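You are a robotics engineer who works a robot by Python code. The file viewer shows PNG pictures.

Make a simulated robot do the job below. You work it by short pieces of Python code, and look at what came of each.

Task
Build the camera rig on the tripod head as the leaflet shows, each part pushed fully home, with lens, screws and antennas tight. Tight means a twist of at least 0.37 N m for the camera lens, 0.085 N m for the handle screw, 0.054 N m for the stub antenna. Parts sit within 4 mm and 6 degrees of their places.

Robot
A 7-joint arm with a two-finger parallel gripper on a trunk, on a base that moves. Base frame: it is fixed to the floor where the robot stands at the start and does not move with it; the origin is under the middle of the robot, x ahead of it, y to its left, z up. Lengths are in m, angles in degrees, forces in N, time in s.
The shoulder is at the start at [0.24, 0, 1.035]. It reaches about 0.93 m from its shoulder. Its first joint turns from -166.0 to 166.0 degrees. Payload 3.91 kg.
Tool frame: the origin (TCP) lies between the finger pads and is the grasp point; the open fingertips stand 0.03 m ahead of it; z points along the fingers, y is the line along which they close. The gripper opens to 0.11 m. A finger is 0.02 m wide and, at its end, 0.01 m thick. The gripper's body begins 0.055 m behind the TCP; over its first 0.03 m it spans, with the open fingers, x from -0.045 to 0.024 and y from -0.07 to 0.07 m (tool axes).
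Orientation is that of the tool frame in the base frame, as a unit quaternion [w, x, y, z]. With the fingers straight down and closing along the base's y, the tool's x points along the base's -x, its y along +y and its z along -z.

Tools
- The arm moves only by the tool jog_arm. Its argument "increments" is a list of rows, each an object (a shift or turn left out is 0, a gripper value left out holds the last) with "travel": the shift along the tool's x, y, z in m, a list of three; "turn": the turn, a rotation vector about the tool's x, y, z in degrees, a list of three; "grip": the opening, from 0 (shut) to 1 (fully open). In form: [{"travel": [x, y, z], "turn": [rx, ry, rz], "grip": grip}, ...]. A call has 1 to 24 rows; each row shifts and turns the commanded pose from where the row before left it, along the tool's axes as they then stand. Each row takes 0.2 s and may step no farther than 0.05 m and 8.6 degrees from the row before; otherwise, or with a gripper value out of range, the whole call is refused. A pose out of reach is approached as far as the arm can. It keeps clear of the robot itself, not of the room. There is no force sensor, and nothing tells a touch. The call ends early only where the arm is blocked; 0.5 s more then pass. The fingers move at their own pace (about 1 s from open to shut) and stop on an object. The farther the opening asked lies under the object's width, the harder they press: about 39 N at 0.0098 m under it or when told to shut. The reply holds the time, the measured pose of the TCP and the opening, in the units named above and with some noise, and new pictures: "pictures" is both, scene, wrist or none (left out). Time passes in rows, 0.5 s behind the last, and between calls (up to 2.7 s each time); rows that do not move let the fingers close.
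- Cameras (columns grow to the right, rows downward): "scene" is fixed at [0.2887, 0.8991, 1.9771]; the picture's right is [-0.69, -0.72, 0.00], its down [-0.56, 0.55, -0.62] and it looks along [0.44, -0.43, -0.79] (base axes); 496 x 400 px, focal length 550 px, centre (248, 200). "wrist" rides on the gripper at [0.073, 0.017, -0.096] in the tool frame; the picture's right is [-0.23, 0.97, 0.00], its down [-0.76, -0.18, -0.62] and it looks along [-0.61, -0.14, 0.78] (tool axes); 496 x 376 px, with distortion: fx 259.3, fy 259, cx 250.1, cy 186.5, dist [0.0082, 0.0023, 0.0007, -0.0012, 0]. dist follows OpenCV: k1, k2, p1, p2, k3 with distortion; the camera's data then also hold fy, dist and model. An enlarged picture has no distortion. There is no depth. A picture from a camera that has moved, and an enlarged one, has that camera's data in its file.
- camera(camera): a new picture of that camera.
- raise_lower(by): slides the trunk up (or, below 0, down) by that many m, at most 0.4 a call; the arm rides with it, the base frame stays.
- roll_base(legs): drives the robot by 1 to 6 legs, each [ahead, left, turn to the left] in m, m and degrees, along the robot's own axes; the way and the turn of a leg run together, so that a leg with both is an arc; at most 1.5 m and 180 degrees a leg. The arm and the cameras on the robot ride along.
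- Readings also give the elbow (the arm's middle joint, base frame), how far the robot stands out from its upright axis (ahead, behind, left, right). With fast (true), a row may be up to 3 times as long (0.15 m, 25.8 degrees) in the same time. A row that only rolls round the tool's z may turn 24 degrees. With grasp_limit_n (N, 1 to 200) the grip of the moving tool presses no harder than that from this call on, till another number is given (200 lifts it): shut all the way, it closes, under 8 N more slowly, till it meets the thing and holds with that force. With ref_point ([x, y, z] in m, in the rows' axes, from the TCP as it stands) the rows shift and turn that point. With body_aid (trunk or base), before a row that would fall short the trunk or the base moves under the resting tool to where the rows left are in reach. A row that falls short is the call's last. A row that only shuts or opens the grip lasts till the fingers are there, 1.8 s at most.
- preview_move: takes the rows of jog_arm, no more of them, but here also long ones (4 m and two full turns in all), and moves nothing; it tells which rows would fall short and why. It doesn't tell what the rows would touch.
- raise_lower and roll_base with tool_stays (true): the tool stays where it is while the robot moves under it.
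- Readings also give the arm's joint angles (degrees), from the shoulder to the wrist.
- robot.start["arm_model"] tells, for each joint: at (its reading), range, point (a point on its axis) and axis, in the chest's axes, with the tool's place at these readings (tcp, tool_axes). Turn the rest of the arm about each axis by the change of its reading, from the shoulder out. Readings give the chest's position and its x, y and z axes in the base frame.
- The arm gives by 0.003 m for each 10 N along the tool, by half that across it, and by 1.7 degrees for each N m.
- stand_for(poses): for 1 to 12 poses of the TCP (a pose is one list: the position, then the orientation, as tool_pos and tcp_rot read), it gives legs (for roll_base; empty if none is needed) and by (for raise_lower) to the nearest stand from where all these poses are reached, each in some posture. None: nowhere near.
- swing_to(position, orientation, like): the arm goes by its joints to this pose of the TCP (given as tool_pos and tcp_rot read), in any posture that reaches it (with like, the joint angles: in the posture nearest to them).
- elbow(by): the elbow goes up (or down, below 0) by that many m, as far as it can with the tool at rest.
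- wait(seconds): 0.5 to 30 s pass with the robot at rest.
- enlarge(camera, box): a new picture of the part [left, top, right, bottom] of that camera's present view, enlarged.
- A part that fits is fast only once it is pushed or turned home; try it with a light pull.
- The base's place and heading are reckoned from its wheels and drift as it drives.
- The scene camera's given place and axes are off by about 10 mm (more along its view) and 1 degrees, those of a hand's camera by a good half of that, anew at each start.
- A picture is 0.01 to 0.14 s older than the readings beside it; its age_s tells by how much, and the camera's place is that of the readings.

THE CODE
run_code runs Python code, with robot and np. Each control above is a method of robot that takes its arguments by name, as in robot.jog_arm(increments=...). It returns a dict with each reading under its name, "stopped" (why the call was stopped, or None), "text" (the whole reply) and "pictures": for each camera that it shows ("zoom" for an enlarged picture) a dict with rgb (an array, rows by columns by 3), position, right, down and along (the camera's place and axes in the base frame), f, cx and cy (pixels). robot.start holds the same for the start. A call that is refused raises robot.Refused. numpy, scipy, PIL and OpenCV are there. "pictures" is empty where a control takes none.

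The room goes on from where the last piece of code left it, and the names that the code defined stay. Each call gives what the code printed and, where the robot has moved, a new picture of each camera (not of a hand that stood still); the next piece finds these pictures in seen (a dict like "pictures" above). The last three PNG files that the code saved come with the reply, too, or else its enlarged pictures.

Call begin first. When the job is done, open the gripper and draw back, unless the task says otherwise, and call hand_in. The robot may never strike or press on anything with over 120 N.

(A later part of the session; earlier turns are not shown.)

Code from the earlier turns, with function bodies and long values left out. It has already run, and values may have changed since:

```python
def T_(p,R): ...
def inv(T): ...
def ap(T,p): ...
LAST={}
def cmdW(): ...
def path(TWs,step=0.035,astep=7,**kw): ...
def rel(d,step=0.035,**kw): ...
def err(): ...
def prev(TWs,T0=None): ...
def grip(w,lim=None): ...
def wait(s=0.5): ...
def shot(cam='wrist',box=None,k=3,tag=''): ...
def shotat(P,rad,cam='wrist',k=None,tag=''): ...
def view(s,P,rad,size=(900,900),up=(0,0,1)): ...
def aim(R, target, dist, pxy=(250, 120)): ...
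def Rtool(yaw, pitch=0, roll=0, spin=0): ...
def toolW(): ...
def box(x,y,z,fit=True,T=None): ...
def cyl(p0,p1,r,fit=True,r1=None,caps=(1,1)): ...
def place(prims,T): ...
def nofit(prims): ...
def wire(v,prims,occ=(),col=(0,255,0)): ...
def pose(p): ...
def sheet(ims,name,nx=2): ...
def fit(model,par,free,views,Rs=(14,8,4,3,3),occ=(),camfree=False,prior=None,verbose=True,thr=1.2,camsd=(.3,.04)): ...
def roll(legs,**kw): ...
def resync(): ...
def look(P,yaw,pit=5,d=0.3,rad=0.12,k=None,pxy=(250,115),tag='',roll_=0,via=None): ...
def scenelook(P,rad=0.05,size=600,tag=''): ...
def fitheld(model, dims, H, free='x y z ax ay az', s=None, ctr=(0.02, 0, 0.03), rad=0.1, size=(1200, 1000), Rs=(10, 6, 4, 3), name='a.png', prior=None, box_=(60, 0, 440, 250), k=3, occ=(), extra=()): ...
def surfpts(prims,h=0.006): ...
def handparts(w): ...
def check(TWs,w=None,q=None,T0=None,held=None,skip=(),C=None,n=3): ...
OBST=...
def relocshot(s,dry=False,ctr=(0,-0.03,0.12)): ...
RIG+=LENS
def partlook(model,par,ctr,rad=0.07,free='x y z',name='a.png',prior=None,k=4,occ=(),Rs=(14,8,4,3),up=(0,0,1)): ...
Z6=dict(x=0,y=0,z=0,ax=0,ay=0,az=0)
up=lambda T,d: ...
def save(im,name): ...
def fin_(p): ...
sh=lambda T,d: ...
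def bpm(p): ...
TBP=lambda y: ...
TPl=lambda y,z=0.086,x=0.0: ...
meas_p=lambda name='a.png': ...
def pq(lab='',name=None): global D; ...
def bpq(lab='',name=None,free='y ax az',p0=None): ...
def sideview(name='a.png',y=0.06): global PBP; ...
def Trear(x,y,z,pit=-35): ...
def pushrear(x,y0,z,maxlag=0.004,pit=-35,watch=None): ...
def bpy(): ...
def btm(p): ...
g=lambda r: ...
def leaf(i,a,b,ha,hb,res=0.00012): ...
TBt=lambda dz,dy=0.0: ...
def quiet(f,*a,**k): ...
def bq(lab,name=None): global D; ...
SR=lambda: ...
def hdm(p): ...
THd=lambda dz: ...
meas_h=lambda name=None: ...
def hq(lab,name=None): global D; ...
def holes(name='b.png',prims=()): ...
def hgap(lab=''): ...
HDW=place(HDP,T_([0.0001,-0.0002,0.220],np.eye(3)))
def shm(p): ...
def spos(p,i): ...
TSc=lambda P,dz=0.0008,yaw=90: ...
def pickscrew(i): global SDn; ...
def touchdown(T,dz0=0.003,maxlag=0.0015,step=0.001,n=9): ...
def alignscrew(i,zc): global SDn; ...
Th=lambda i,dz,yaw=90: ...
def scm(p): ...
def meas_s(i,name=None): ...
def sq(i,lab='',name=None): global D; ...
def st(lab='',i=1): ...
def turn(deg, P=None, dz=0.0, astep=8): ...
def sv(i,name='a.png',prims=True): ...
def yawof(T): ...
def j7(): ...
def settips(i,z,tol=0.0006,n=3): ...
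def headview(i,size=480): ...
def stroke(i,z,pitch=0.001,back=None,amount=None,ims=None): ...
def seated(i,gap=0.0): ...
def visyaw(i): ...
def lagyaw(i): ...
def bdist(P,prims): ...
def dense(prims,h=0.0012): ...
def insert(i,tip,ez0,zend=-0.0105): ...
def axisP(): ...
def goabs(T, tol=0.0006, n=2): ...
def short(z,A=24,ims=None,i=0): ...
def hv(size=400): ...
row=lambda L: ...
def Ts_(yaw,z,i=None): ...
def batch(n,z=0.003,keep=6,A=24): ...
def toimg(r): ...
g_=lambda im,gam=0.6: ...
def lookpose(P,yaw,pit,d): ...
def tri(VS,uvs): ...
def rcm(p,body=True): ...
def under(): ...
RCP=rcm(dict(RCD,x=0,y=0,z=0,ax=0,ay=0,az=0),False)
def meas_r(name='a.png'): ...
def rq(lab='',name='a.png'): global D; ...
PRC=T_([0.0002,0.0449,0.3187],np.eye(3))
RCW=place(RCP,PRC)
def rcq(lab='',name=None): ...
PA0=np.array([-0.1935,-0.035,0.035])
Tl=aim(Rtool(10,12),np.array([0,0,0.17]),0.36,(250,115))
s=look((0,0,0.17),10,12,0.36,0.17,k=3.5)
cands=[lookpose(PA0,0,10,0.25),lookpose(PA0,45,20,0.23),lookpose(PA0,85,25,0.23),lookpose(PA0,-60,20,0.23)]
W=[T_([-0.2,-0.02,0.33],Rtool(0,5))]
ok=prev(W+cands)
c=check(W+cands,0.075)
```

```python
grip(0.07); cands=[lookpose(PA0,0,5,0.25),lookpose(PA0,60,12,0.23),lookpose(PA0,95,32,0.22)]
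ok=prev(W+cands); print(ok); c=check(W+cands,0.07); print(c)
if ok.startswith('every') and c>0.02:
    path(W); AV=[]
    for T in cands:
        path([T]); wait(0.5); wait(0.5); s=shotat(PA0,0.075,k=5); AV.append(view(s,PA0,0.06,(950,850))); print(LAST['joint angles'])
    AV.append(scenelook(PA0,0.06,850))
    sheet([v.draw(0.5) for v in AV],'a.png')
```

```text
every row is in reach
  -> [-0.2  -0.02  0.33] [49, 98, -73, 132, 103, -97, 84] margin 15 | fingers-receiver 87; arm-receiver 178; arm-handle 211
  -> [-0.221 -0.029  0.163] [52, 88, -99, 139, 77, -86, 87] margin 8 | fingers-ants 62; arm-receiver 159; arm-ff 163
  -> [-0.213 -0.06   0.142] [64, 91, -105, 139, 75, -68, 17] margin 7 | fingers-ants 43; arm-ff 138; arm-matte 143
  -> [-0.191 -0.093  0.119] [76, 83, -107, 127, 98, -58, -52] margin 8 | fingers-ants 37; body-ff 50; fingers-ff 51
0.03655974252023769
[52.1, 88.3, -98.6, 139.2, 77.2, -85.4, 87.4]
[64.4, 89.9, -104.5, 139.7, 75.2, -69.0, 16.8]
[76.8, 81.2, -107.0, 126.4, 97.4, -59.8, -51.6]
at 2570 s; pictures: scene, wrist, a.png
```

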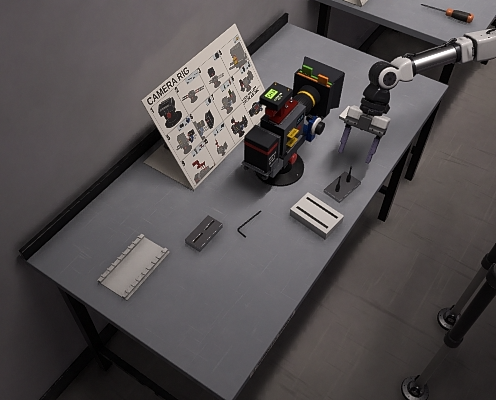

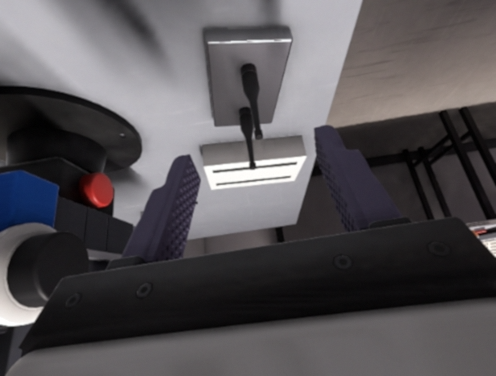

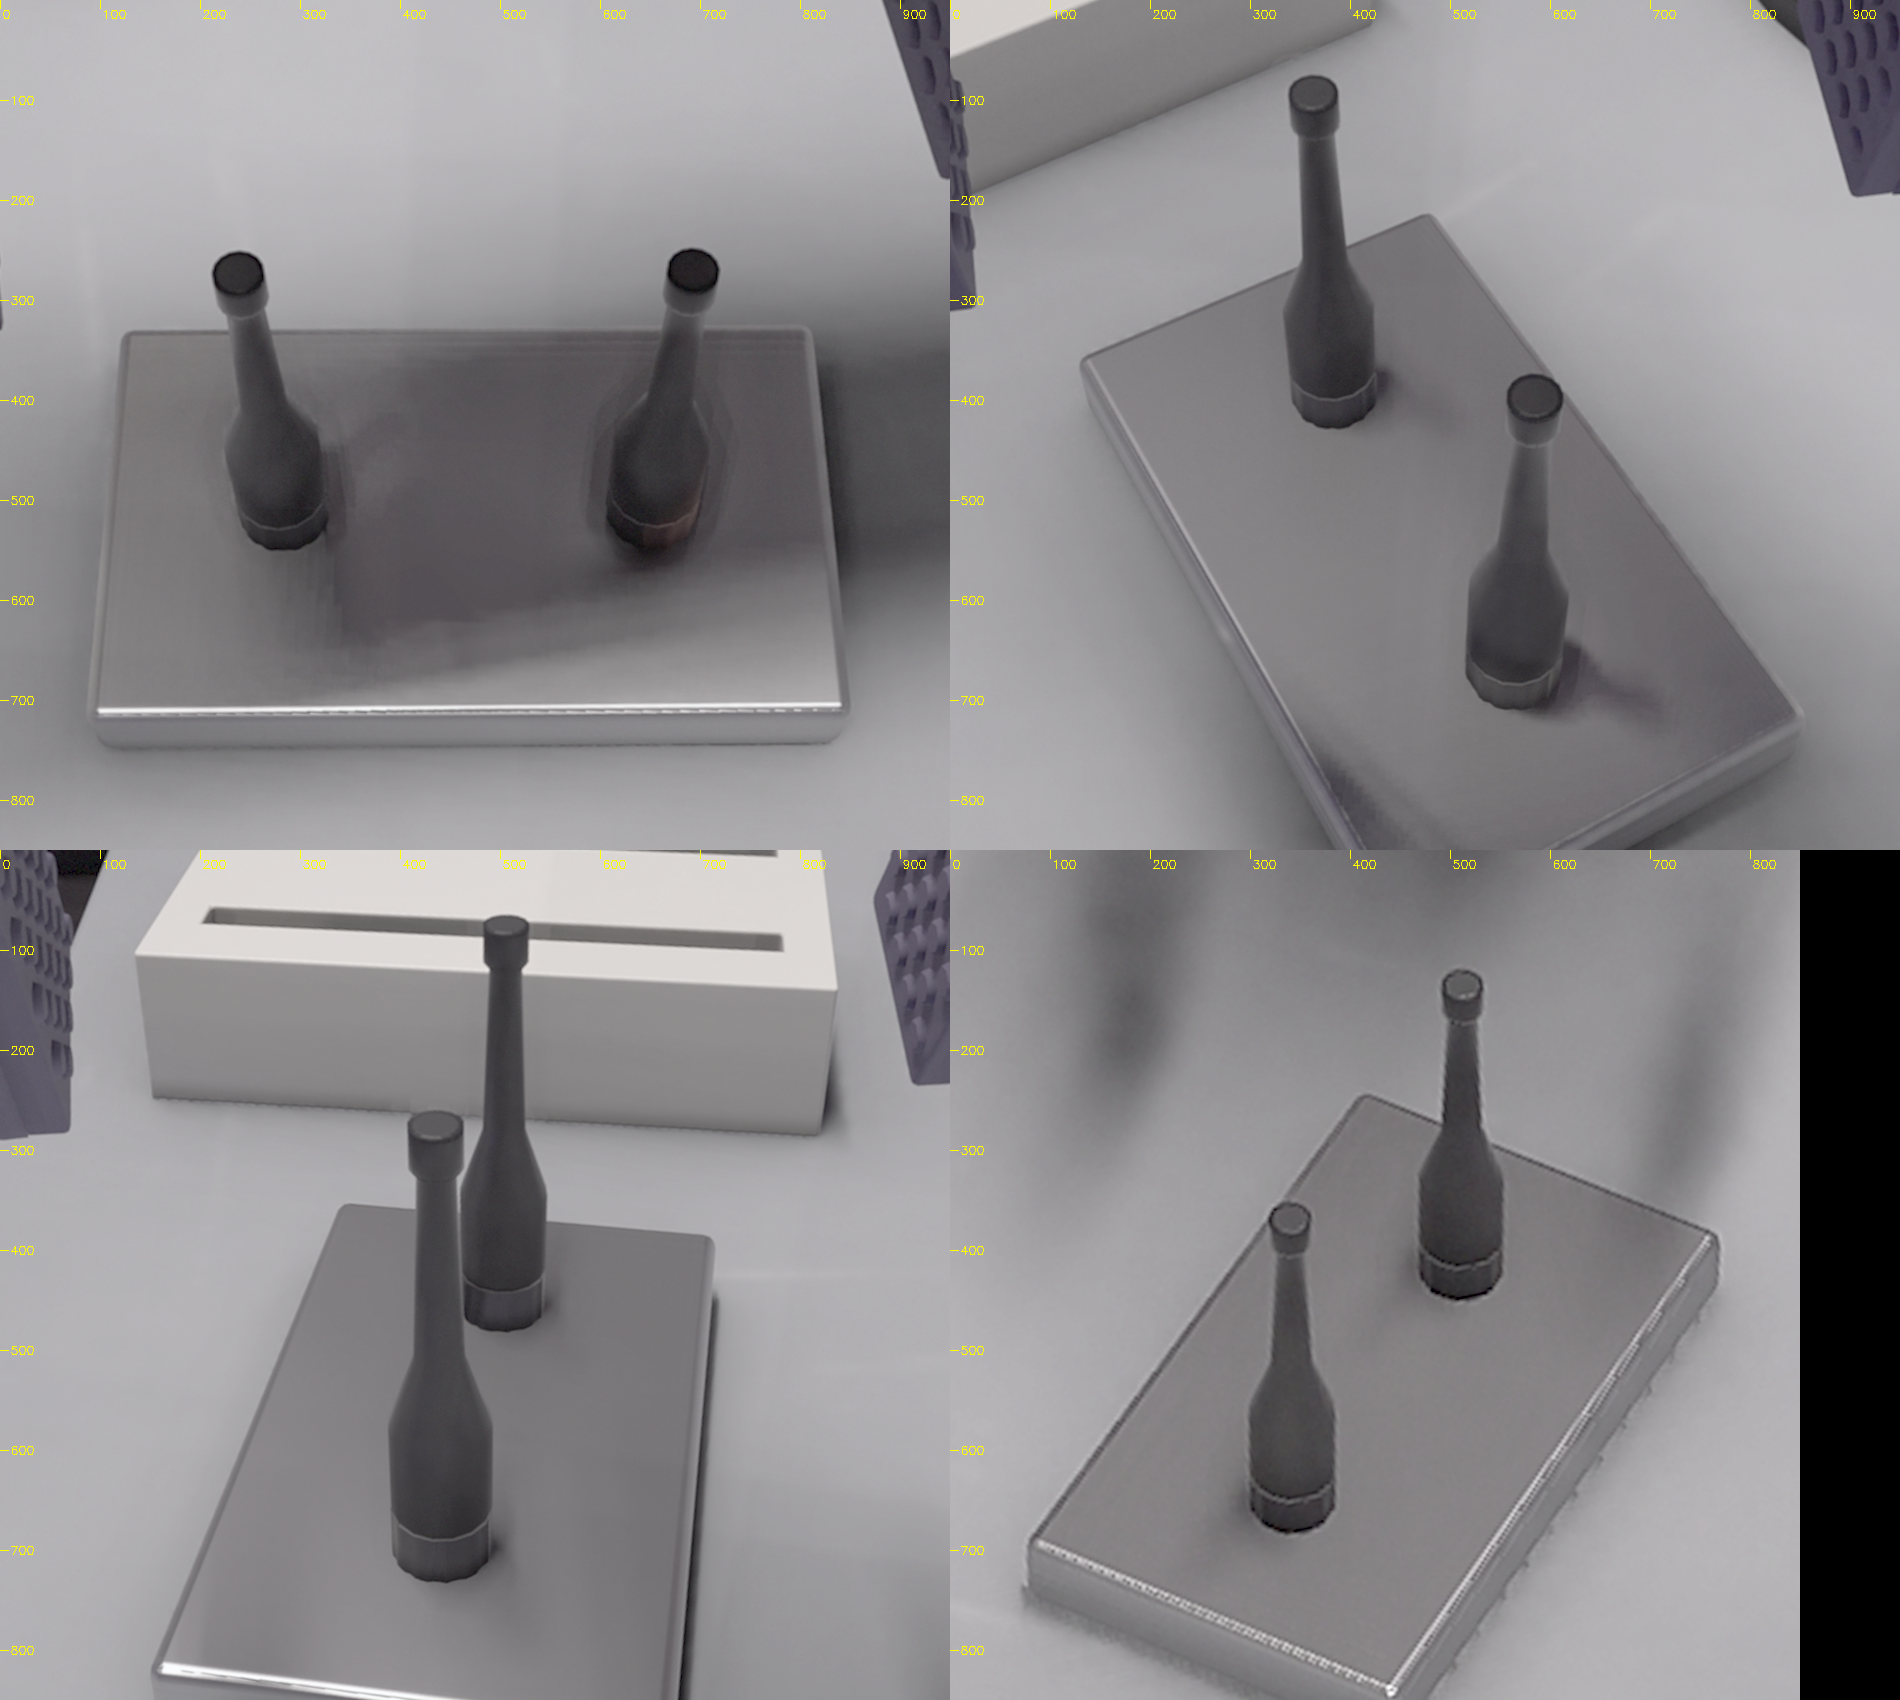

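```python
for nm,u in (('top0',[(238,272),(363,95),(506,76),(339,370)]),('top1',[(692,270),(584,397),(435,276),(512,136)])):
    X_,r=tri(AV,u); print(nm,(X_*1e3).round(2),r)
def anm(p):
    Z=lambda z: np.array([0,0,z])
    pr=[cyl(Z(0.0002),Z(p['z1']),p['r0'],caps=(1,1)),cyl(Z(p['z1']),Z(p['z2']),p['r'],caps=(0,0)),cyl(Z(p['z2']),Z(p['z3']),p['r'],r1=p['r3'],caps=(0,0)),
        cyl(Z(p['z3']),Z(p['z4']),p['r3'],r1=p['r4'],caps=(0,0)),cyl(Z(p['z4']),Z(p['z5']),p['r5'],caps=(1,1))]
    return place(pr,pose({k:p[k] for k in Z6}))
AD=dict(z1=0.006,z2=0.021,z3=0.029,z4=0.056,z5=0.061,r0=0.0059,r=0.006,r3=0.003,r4=0.0021,r5=0.0029)
def an2(p): return sum([anm(dict(p,x=p['x%d'%i],y=p['y%d'%i],ax=0,ay=0,az=0)) for i in AWH],[])
AWH=[0,1]
t0,_=tri(AV,[(238,272),(363,95),(506,76),(339,370)]); t1,_=tri(AV,[(692,270),(584,397),(435,276),(512,136)])
AP=dict(AD,x0=t0[0],y0=t0[1],x1=t1[0],y1=t1[1],z=0.010,z5=t0[2]-0.010,z4=t0[2]-0.015)
AP=fit(an2,AP,'x0 y0 x1 y1 z z1 z2 z3 z4 z5 r0 r r3 r4 r5',AV,Rs=(14,10,6,4,3),camfree=True,camsd=(0.6,0.05))
sheet([v.draw(0.5,wire(v,an2(AP))) for v in AV],'a.png')
```

```text
top0 [-189.35   -9.74   71.24] [np.float64(0.47), np.float64(0.43), np.float64(0.31), np.float64(0.45)]
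top1 [-198.23  -58.92   71.28] [np.float64(0.52), np.float64(0.35), np.float64(0.27), np.float64(0.54)]
fit n [461, 525, 514, 509] med px 0.44 x0=-189.48(0.08) y0=-10.24(0.23) x1=-198.34(0.08) y1=-59.38(0.24) z=11.93(0.30) z1=7.63(0.08) z2=19.12(0.21) z3=29.73(0.25) z4=55.46(0.10) z5=60.02(0.10) r0=6.09(0.02) r=6.06(0.02) r3=2.86(0.05) r4=2.02(0.05) r5=2.89(0.01)
at 2570 s; pictures: a.png
```

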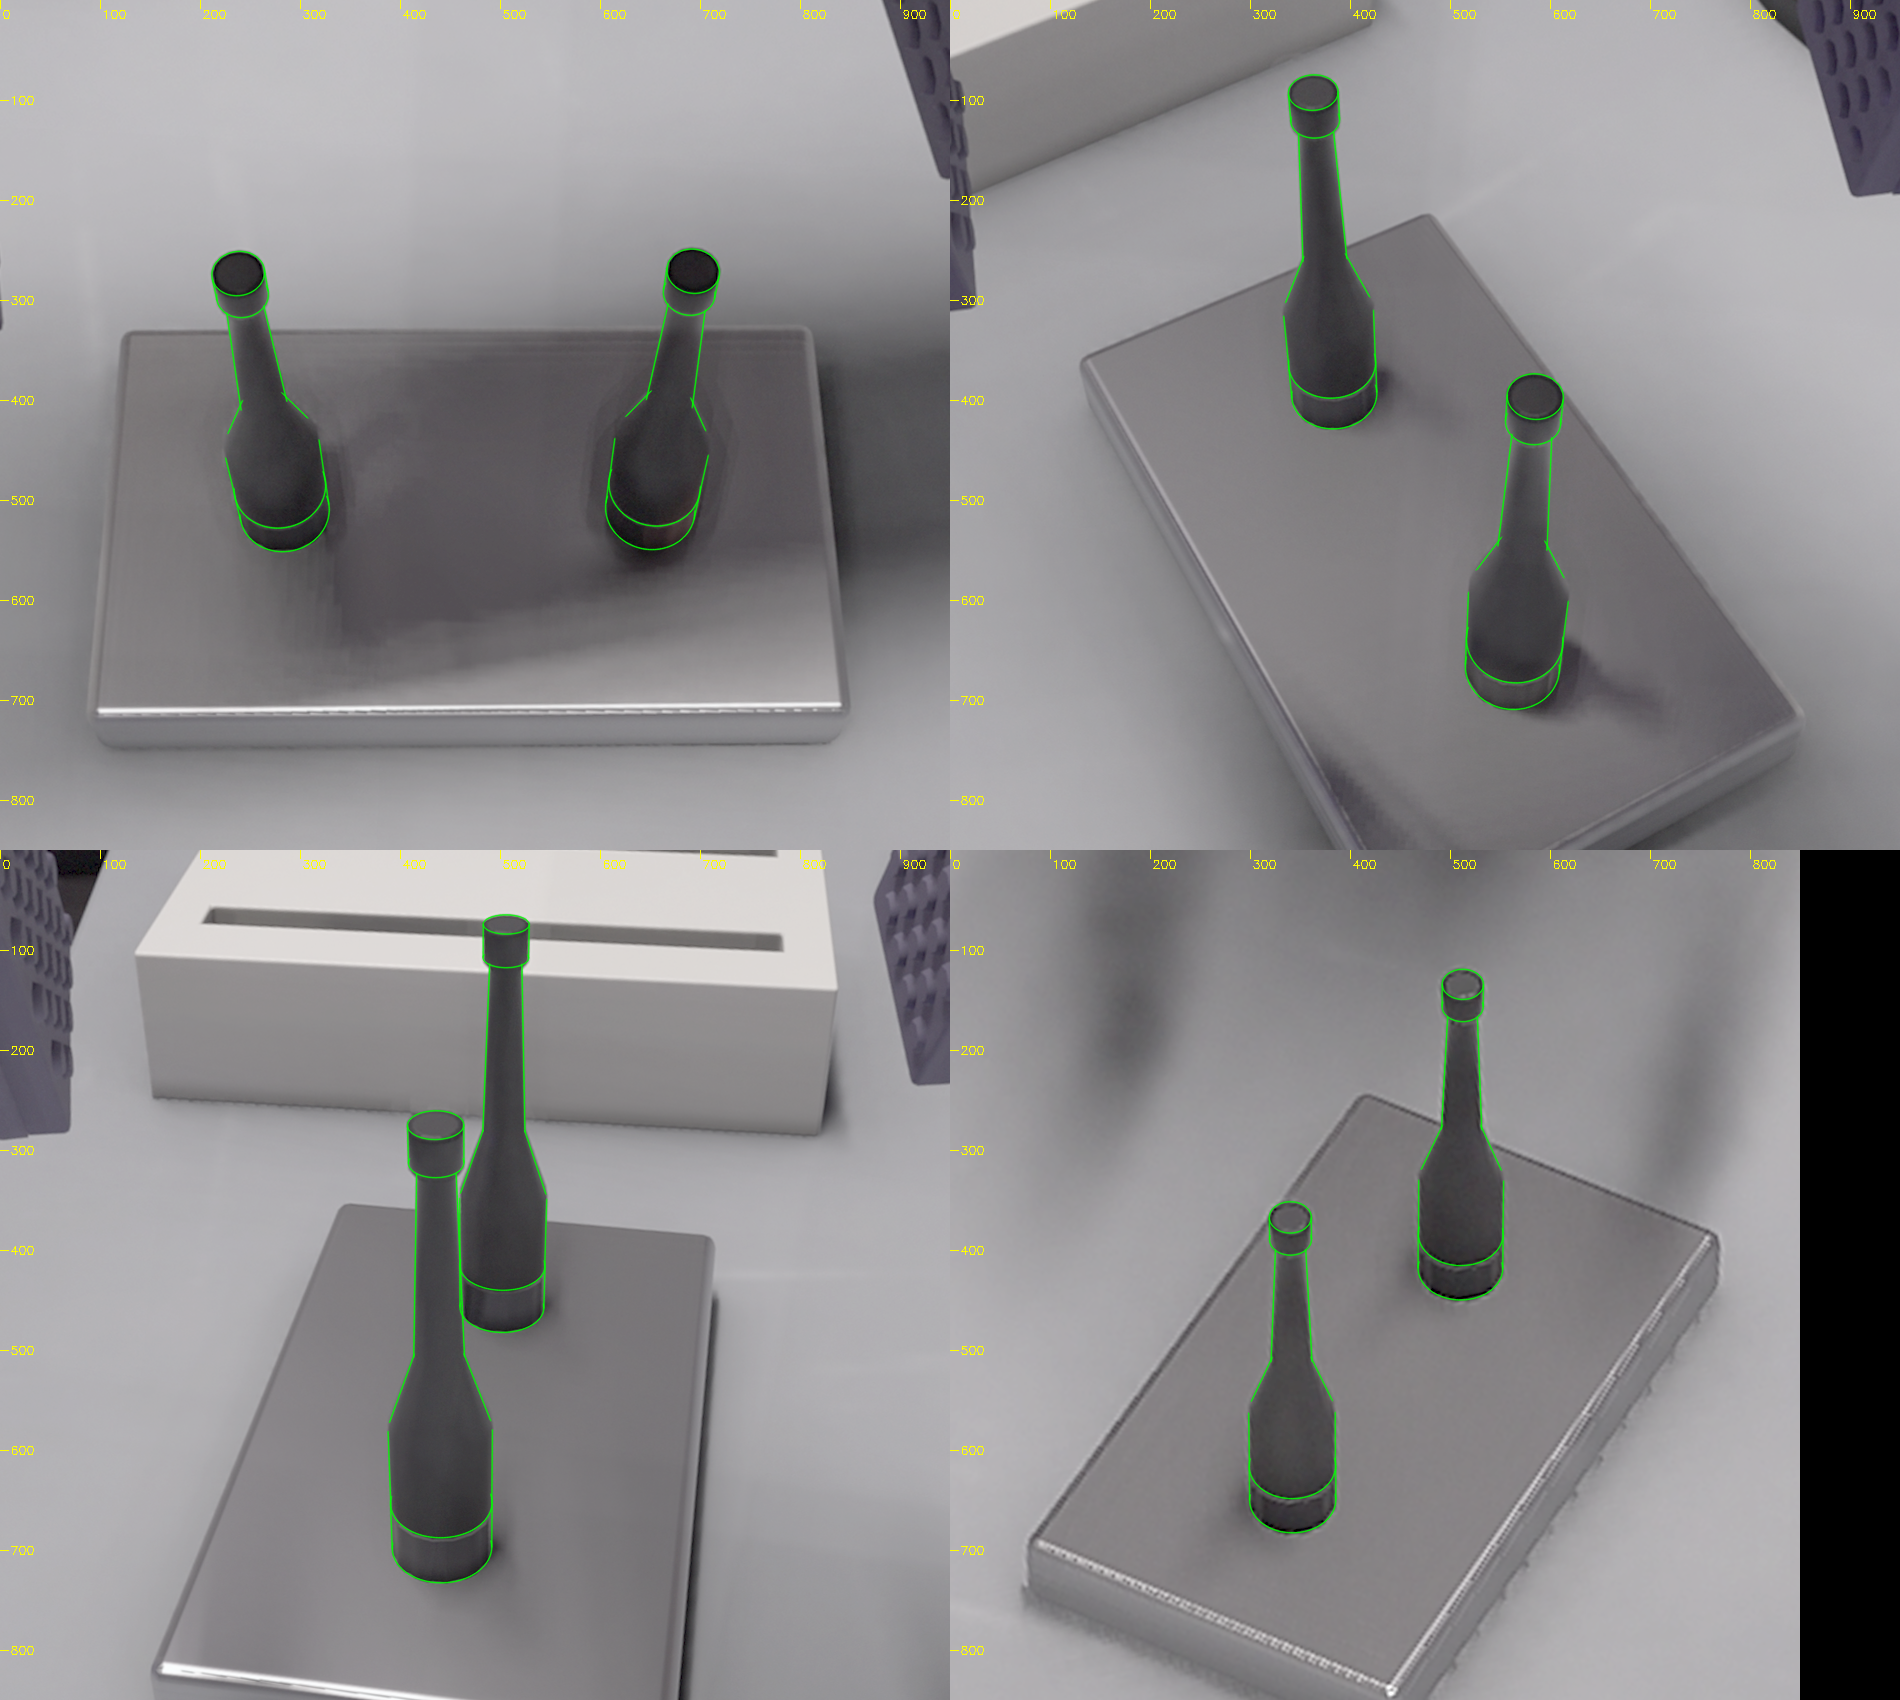

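```python
AD={k:AP[k] for k in AD}; ANP=anm(dict(AD,x=0,y=0,z=0,ax=0,ay=0,az=0))
def apos(i): return np.array([AP['x%d'%i],AP['y%d'%i],AP['z']])
def Ta(i,h): return T_(apos(i)+[0,0,h+0.03],Rtool(90,0))
OBST['ants']=[box((-0.235,-0.15),(-0.095,0.025),(0,0.012))]; 
for i in (0,1): OBST['ant%d'%i]=place(ANP,T_(apos(i),np.eye(3)))
grip(0.03)
W=[T_([-0.195,-0.075,0.135],Rtool(92,15)),Ta(1,0.085),Ta(1,0.04),Ta(1,0.010)]
ok=prev(W); print(ok); c=check(W,0.03); print(c)
def alignant(i,h,n=5):
    global AP
    for k in range(n):
        AP=quiet(partlook,an2,AP,apos(i)+[0,0,0.018],0.04,free='x%d y%d z'%(i,i),prior={'x%d'%i:1.5,'y%d'%i:1.5,'z':0.5},k=6,Rs=(12,6,3),occ=place([q for n_ in handparts(LAST['gripper_width']).values() for q in n_],toolW()))
        q=ap(inv(toolW()),apos(i)); print('antenna base in tool',(q*1e3).round(2),'W',(apos(i)*1e3).round(1)); e=q-[0,0,0.03+h]
        if abs(e[0])<0.0005 and abs(e[1])<0.0004 and abs(e[2])<0.0008: break
        rel(toolW()[:3,:3]@(0.65*e),0.002); wait(0.5)
    return q
if ok.startswith('every') and c>0.005:
    path(W[:2]); wait(0.5); resync(); path([W[2]],0.01); wait(0.5); q=alignant(1,0.04,2)
    path([up(cmdW(),-0.03)],0.008); wait(0.5); q=alignant(1,0.010)
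```

```text
every row is in reach
  -> [-0.195 -0.075  0.135] [66, 91, -106, 132, 87, -64, -27] margin 15 | fingers-ant1 30; body-ff 52; fingers-ant0 58
  -> [-0.198 -0.059  0.127] [53, 95, -108, 132, 82, -73, -11] margin 15 | fingers-ant1 28; fingers-ant0 44; body-ff 57
  -> [-0.198 -0.059  0.082] [51, 92, -114, 130, 75, -70, -10] margin 16 | fingers-ant1 12; fingers-ant0 35; fingers-ants 40
  -> [-0.198 -0.059  0.052] [50, 89, -118, 127, 71, -69, -10] margin 19 | fingers-ant1 9; fingers-ants 10; fingers-table 22
0.00893825470508491
Traceback (most recent call last):
  File "code344", line 18, in <module>
    path(W[:2]); wait(0.5); resync(); path([W[2]],0.01); wait(0.5); q=alignant(1,0.04,2)
                                                                      ~~~~~~~~^^^^^^^^^^
  File "code344", line 12, in alignant
    AP=quiet(partlook,an2,AP,apos(i)+[0,0,0.018],0.04,free='x%d y%d z'%(i,i),prior={'x%d'%i:1.5,'y%d'%i:1.5,'z':0.5},k=6,Rs=(12,6,3),occ=place([q for n_ in handparts(LAST['gripper_width']).values() for q in n_],toolW()))
  File "code257", line 3, in quiet
    with contextlib.redirect_stdout(io.StringIO()): return f(*a,**k)
                                                           ~^^^^^^^^
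  File "code97", line 15, in partlook
    p=fit(model,par,free,[v],Rs=Rs,prior=prior or {'z':0.5},occ=occ); save(v.draw(0.55,wire(v,model(p),occ)),name); partlook.v=v; return p
ValueError: need at least one array to concatenate
at 2575 s; pictures: scene, wrist, 9053_zoom.png, 9054_zoom.png, 9055_zoom.png
```

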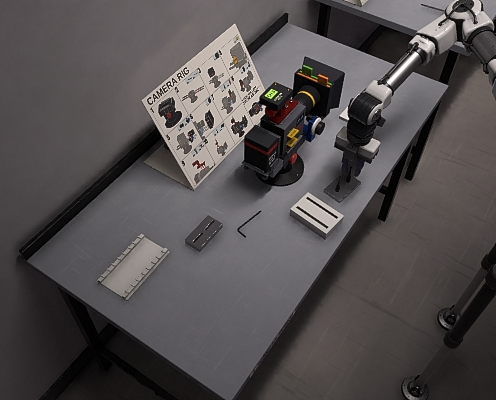

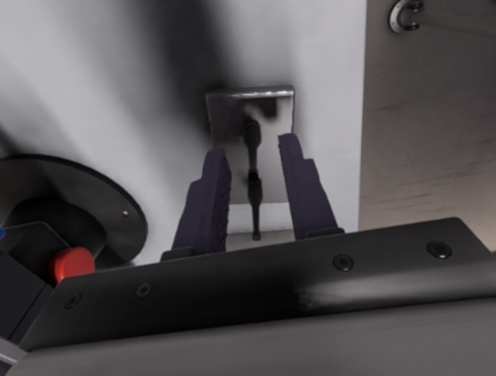

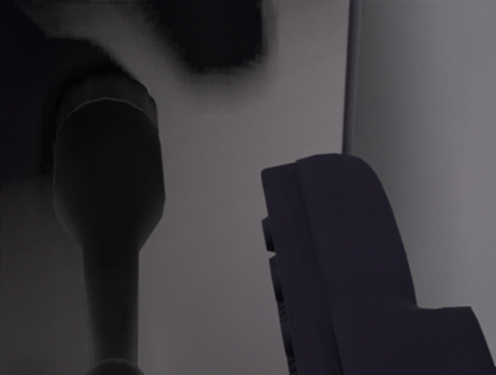

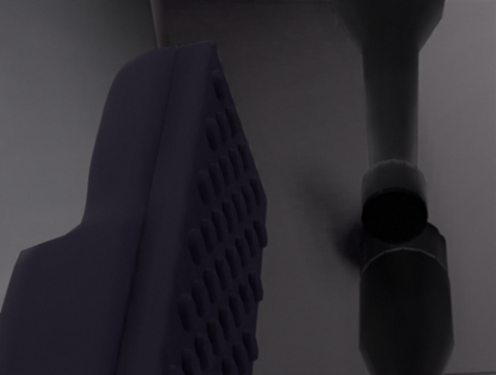

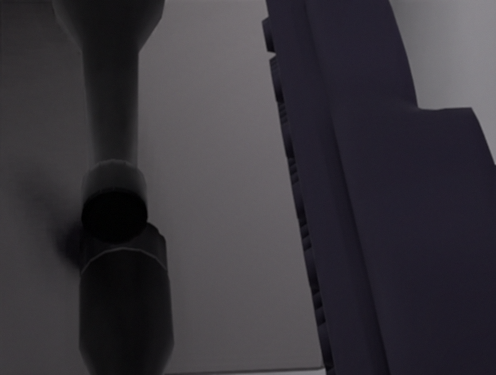

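```python
def alignant(i,h,n=5):
    global AP
    for k in range(n):
        AP=quiet(partlook,an2,AP,apos(i)+[0,0,0.025],0.04,free='x%d y%d z'%(i,i),prior={'x%d'%i:1.5,'y%d'%i:1.5,'z':0.5},k=5,Rs=(12,6,3))
        q=ap(inv(toolW()),apos(i)); print('antenna base in tool',(q*1e3).round(2),'W',(apos(i)*1e3).round(1)); e=q-[0,0,0.03+h]
        if abs(e[0])<0.0005 and abs(e[1])<0.0004 and abs(e[2])<0.0008: break
        rel(toolW()[:3,:3]@(0.65*e),0.002); wait(0.5)
    return q
q=alignant(1,0.04,2)
path([up(cmdW(),-0.03)],0.008); wait(0.5); q=alignant(1,0.010)
```

```text
antenna base in tool [-0.84 -0.76 70.98] W [-198.5  -59.3   12.6]
antenna base in tool [ 0.23 -0.49 70.42] W [-197.6  -59.7   12.3]
antenna base in tool [ 1.05  0.04 39.55] W [-197.9  -59.5   12.4]
antenna base in tool [-0.21  0.62 39.91] W [-198.3  -59.8   12.1]
antenna base in tool [-0.2   0.62 39.92] W [-198.3  -59.8   12.1]
antenna base in tool [-0.69 -0.23 39.8 ] W [-198.3  -59.8   11.4]
antenna base in tool [-0.37 -0.96 41.83] W [-198.8  -58.6   10.9]
at 2584 s; pictures: scene, wrist, a.png
```

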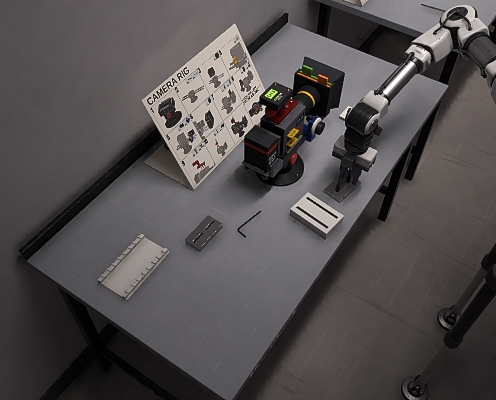

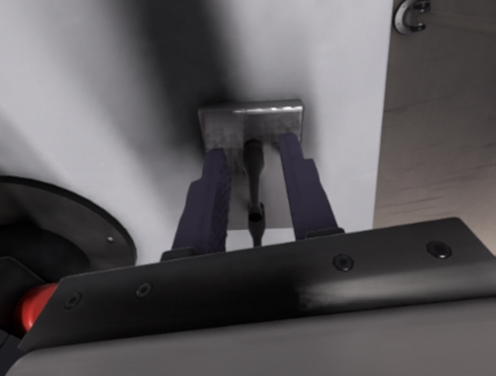

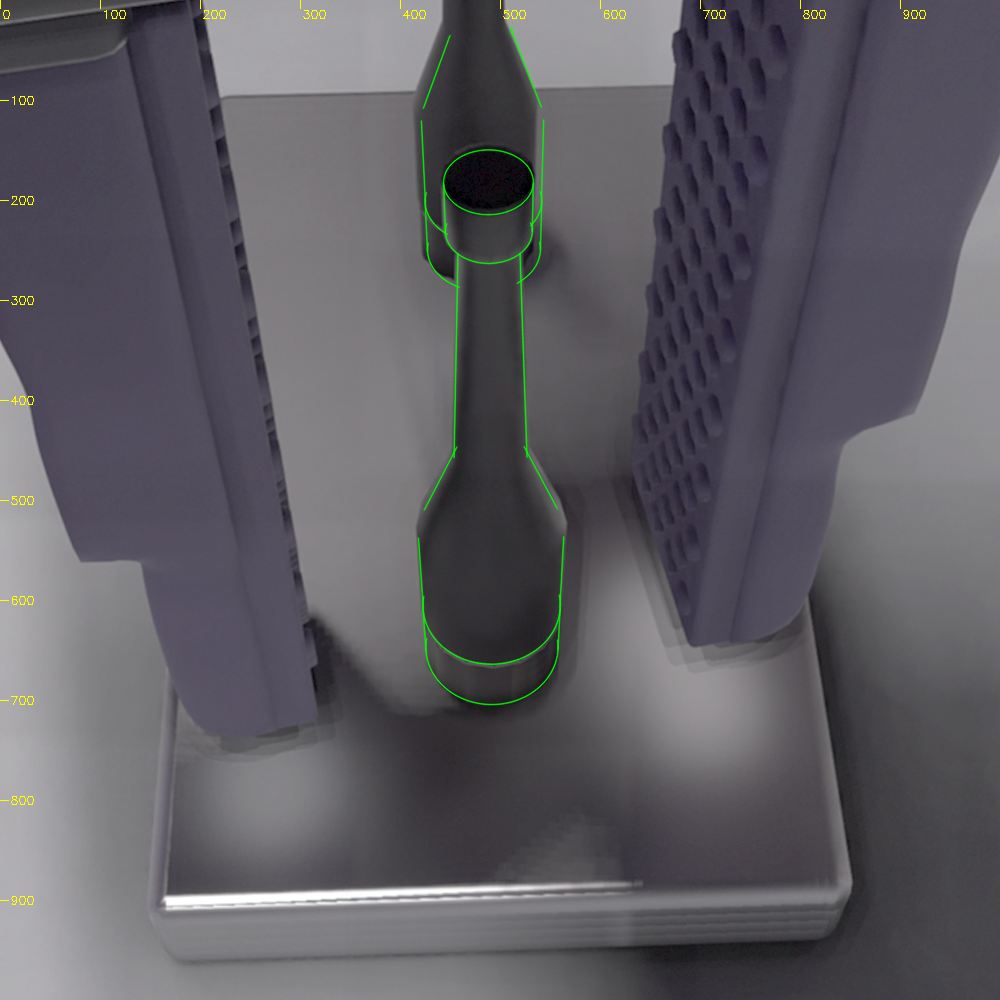

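```python
AWH=[1]; AP['z']=0.012; q=alignant(1,0.010,6)
grip(0.018,20); grip(0.0,20); wait(0.5); wait(0.5); print('w',LAST['gripper_width'],err())
z0=toolW()[2,3]; e0=err()[0][2]
for k in range(14):
    rel([0,0,-0.001],0.002); wait(0.5); z=toolW()[2,3]; print('dz %.2f lag %.1f w %.4f'%((z-z0)*1e3,err()[0][2]-e0,LAST['gripper_width']))
    if z<z0-0.0025: break
rel([0,0,(err()[0][2]-e0)/1e3],0.003); wait(0.5); print(err())
q=alignant(1,0.007,1)
```

```text
antenna base in tool [ 0.55 -0.05 39.05] W [-198.9  -59.1   12. ]
antenna base in tool [-0.32  0.56 40.1 ] W [-198.4  -59.8   12.3]
antenna base in tool [-0.25  0.53 40.05] W [-198.5  -59.6   12.3]
antenna base in tool [ 0.36 -0.66 39.17] W [-198.8  -59.1   11.6]
antenna base in tool [-0.71 -0.02 39.34] W [-198.4  -59.5   12.2]
antenna base in tool [ 0.83  0.27 40.25] W [-198.3  -59.2   11.8]
w 0.0113 (array([-1.0572,  0.2246,  0.0533]), array([-0.0803, -0.22  ,  0.1167]))
dz 0.07 lag 1.1 w 0.0113
dz -0.05 lag 1.9 w 0.0113
dz 0.38 lag 3.4 w 0.0113
dz 0.28 lag 4.3 w 0.0113
dz 0.32 lag 5.3 w 0.0113
dz 0.36 lag 6.4 w 0.0113
dz 0.02 lag 7.0 w 0.0113
dz -0.51 lag 7.5 w 0.0113
dz -2.08 lag 6.9 w 0.0111
dz -2.23 lag 7.8 w 0.0111
dz -1.98 lag 9.0 w 0.0112
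dz -1.90 lag 10.1 w 0.0112
dz -1.78 lag 11.2 w 0.0112
dz -2.22 lag 11.8 w 0.0112
(array([-1.3362,  0.2311, -0.6661]), array([-0.1002, -0.1861,  0.1248]))
antenna base in tool [ 0.54 -0.7  37.16] W [-198.5  -59.4   11.6]
at 2608 s; pictures: scene, wrist, a.png
```

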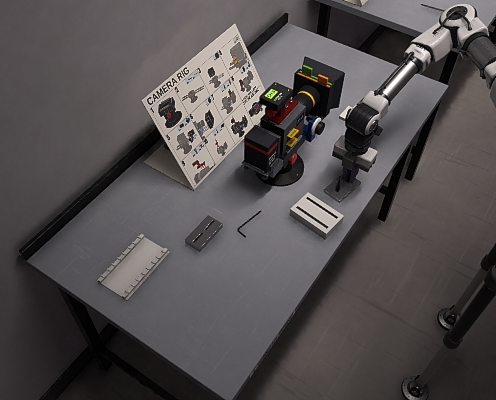

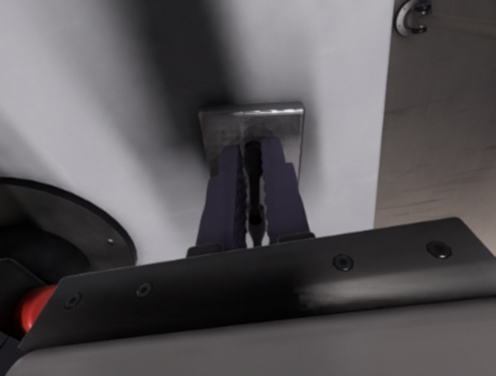

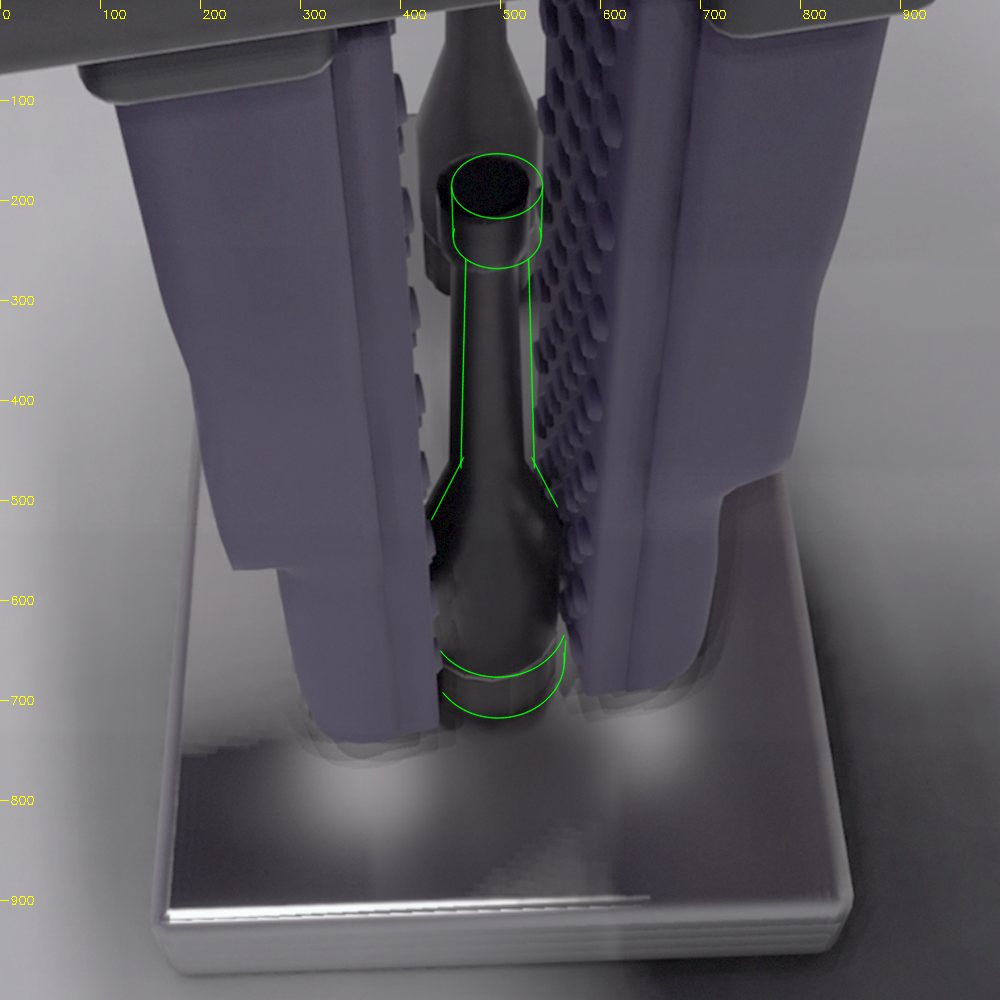

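```python
for k in range(5): rel([0,0,0.003],0.003); print(err()[0].round(1))
rel([0,0,0.03],0.01); wait(0.5); print(LAST['gripper_width'])
HA=T_([0.0004,0,0.0375],np.diag([1,-1,-1.]))
def heldant(H,name='a.png',pr=None):
    fing=place(handparts(LAST['gripper_width']+0.0008)['fingers'],toolW())
    H=fitheld(anm,AD,H,free='x y z ax ay',ctr=(0,0,0.005),rad=0.04,size=(700,1100),box_=(215,120,295,240),k=6,Rs=(14,8,5,3),prior=pr or dict(x=1,y=0.5,z=1,ax=1,ay=1.5),name=name)
    print('base in tool',(H[:3,3]*1e3).round(2),'axis in tool',(H[:3,2]).round(4)); return H
HA=heldant(HA)
vs=scenelook(apos(1)+[0,0,0.03],0.05,900); save(vs.draw(0.45,wire(vs,place(ANP,toolW()@HA))),'b.png')
```

```text
[-0.1 -0.2 -0.1]
[ 0.2  0.9 -0.6]
[-0.3  1.1 -0.6]
[-0.2  0.4  0.7]
[0.2 0.1 0.6]
0.0112
fit n [169] med px 0.53 x=0.23(0.29) y=-0.14(0.09) z=0.91(0.57) ax=-0.03(0.08) ay=0.73(0.26)
base in tool [ 0.63  0.14 36.59] axis in tool [ 0.0127 -0.0005 -0.9999]
at 2612 s; pictures: scene, wrist, a.png, b.png
```

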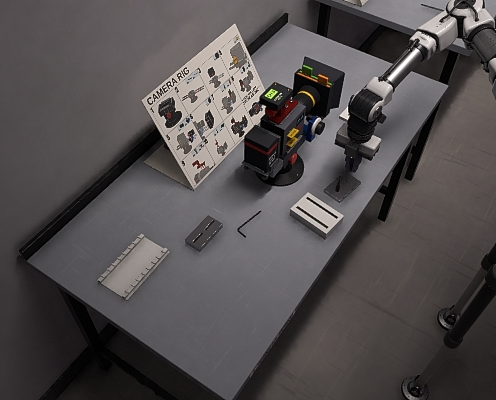

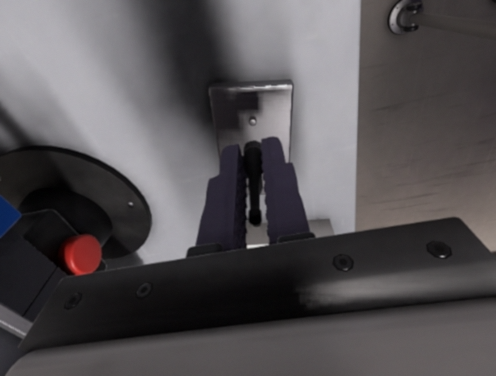

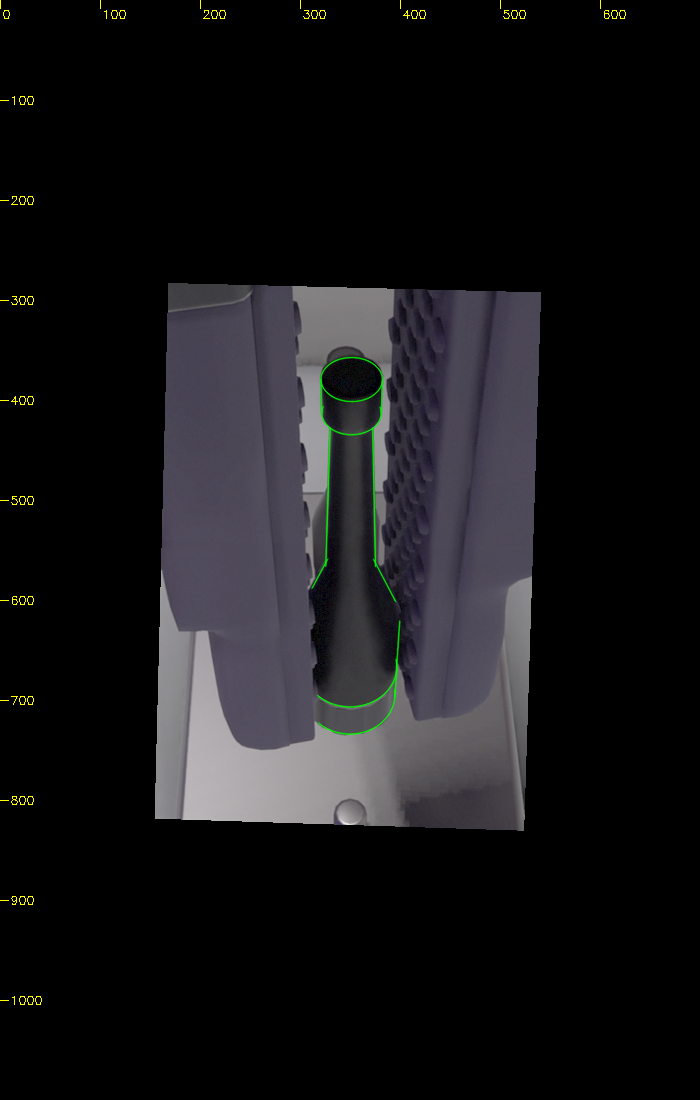

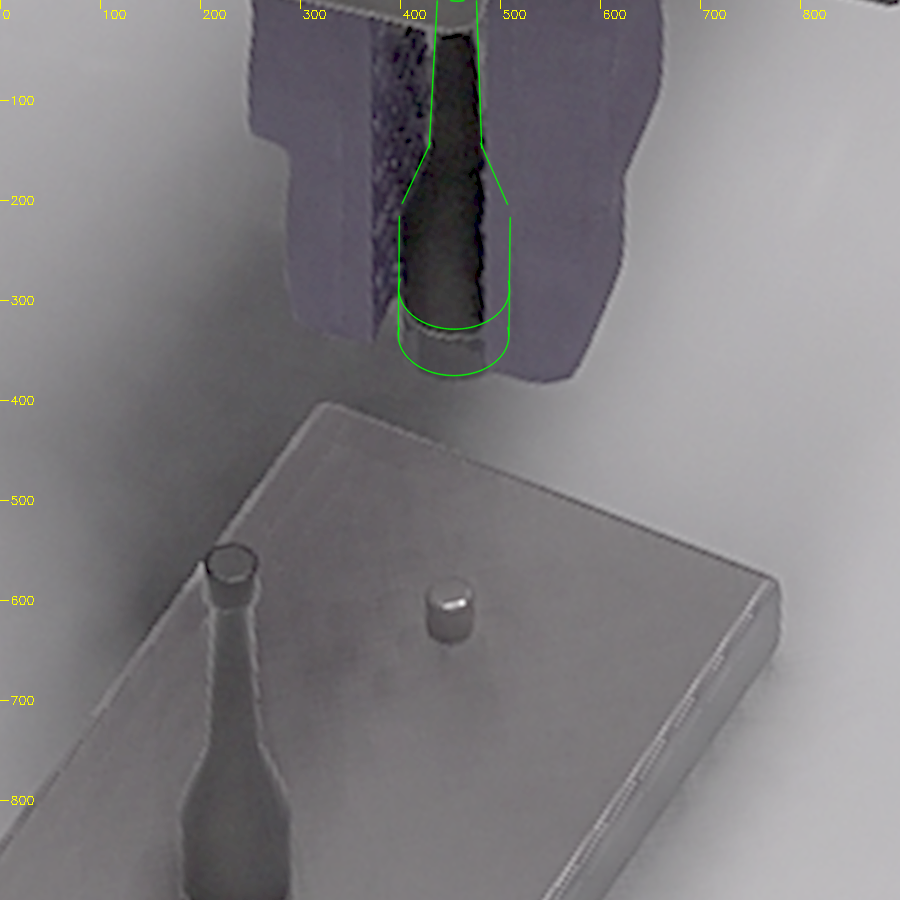

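```python
HA=T_([0.0004,0.0001,0.0371],np.diag([1,-1,-1.])); HA=heldant(HA,None,dict(x=1,y=0.5,z=0.05,ax=1,ay=1.5))
del OBST['ant1']
POST=[ap(PRC,[0.019,-0.026,0]),ap(PRC,[-0.019,-0.026,0])]; print(POST)
def Tp(j,h,yaw=90):   # antenna base h above the receiver's top, tool vertical
    R=Rtool(yaw,0); return T_(POST[j]+[0,0,h]-R@HA[:3,3],R)
C=cmdW(); W=[T_([C[0,3],C[1,3],0.2],Rtool(90,0)),T_([-0.16,-0.04,0.39],Rtool(90,0)),Tp(0,0.04),Tp(0,0.018)]
ok=prev(W); print(ok); c=check(W,0.0112,held=surfpts(place(ANP,HA)))
if ok.startswith('every') and c>0.008:
    path(W[:3]); wait(0.5); resync(); path([W[3]],0.006); wait(0.5); print(LAST['joint angles'],err())
    HA=heldant(HA,None,dict(x=1,y=0.5,z=0.05,ax=1,ay=1.5))
    s=shot('wrist',box=[170,70,340,240],k=5); vw=view(s,POST[0]+[-0.012,0.005,0.012],0.045,(1000,900)); vs=scenelook(POST[0]+[-0.012,0.005,0.012],0.045,900)
    sheet([v.draw(0.45,wire(v,RCW+HDW+place(ANP,toolW()@HA))) for v in (vw,vs)],'a.png')
```

```text
fit n [154] med px 0.50 x=-0.02(0.08) y=0.03(0.06) z=0.00(0.05) ax=-0.05(0.07) ay=0.54(0.12)
base in tool [ 0.38  0.07 37.1 ] axis in tool [ 0.0095 -0.0008 -1.    ]
[array([0.0192, 0.0189, 0.3187]), array([-0.0188,  0.0189,  0.3187])]
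every row is in reach
  -> [-0.198 -0.059  0.2  ] [56, 100, -96, 134, 93, -79, -13] margin 13 | fingers-ant0 38; held-ant0 41; body-ff 53
  -> [-0.16 -0.04  0.39] [53, 111, -73, 119, 117, -94, -20] margin 13 | arm-receiver 137; arm-handle 159; arm-body 161
  -> [0.019 0.019 0.396] [27, 110, -86, 78, 109, -98, -37] margin 13 | held-receiver 39; fingers-receiver 45; arm-receiver 166
  -> [0.019 0.019 0.374] [27, 108, -87, 79, 108, -96, -37] margin 15 | held-receiver 18; fingers-receiver 25; held-handle 46
[26.9, 105.0, -83.2, 79.6, 103.5, -99.1, -35.8] (array([ 0.3258, -1.0842,  0.0326]), array([-0.0966, -0.2123,  0.1412]))
fit n [152] med px 0.59 x=0.03(0.08) y=0.05(0.06) z=0.00(0.05) ax=0.17(0.08) ay=0.03(0.12)
base in tool [ 0.41  0.02 37.09] axis in tool [ 0.0099  0.0022 -0.9999]
at 2619 s; pictures: scene, wrist, a.png
```

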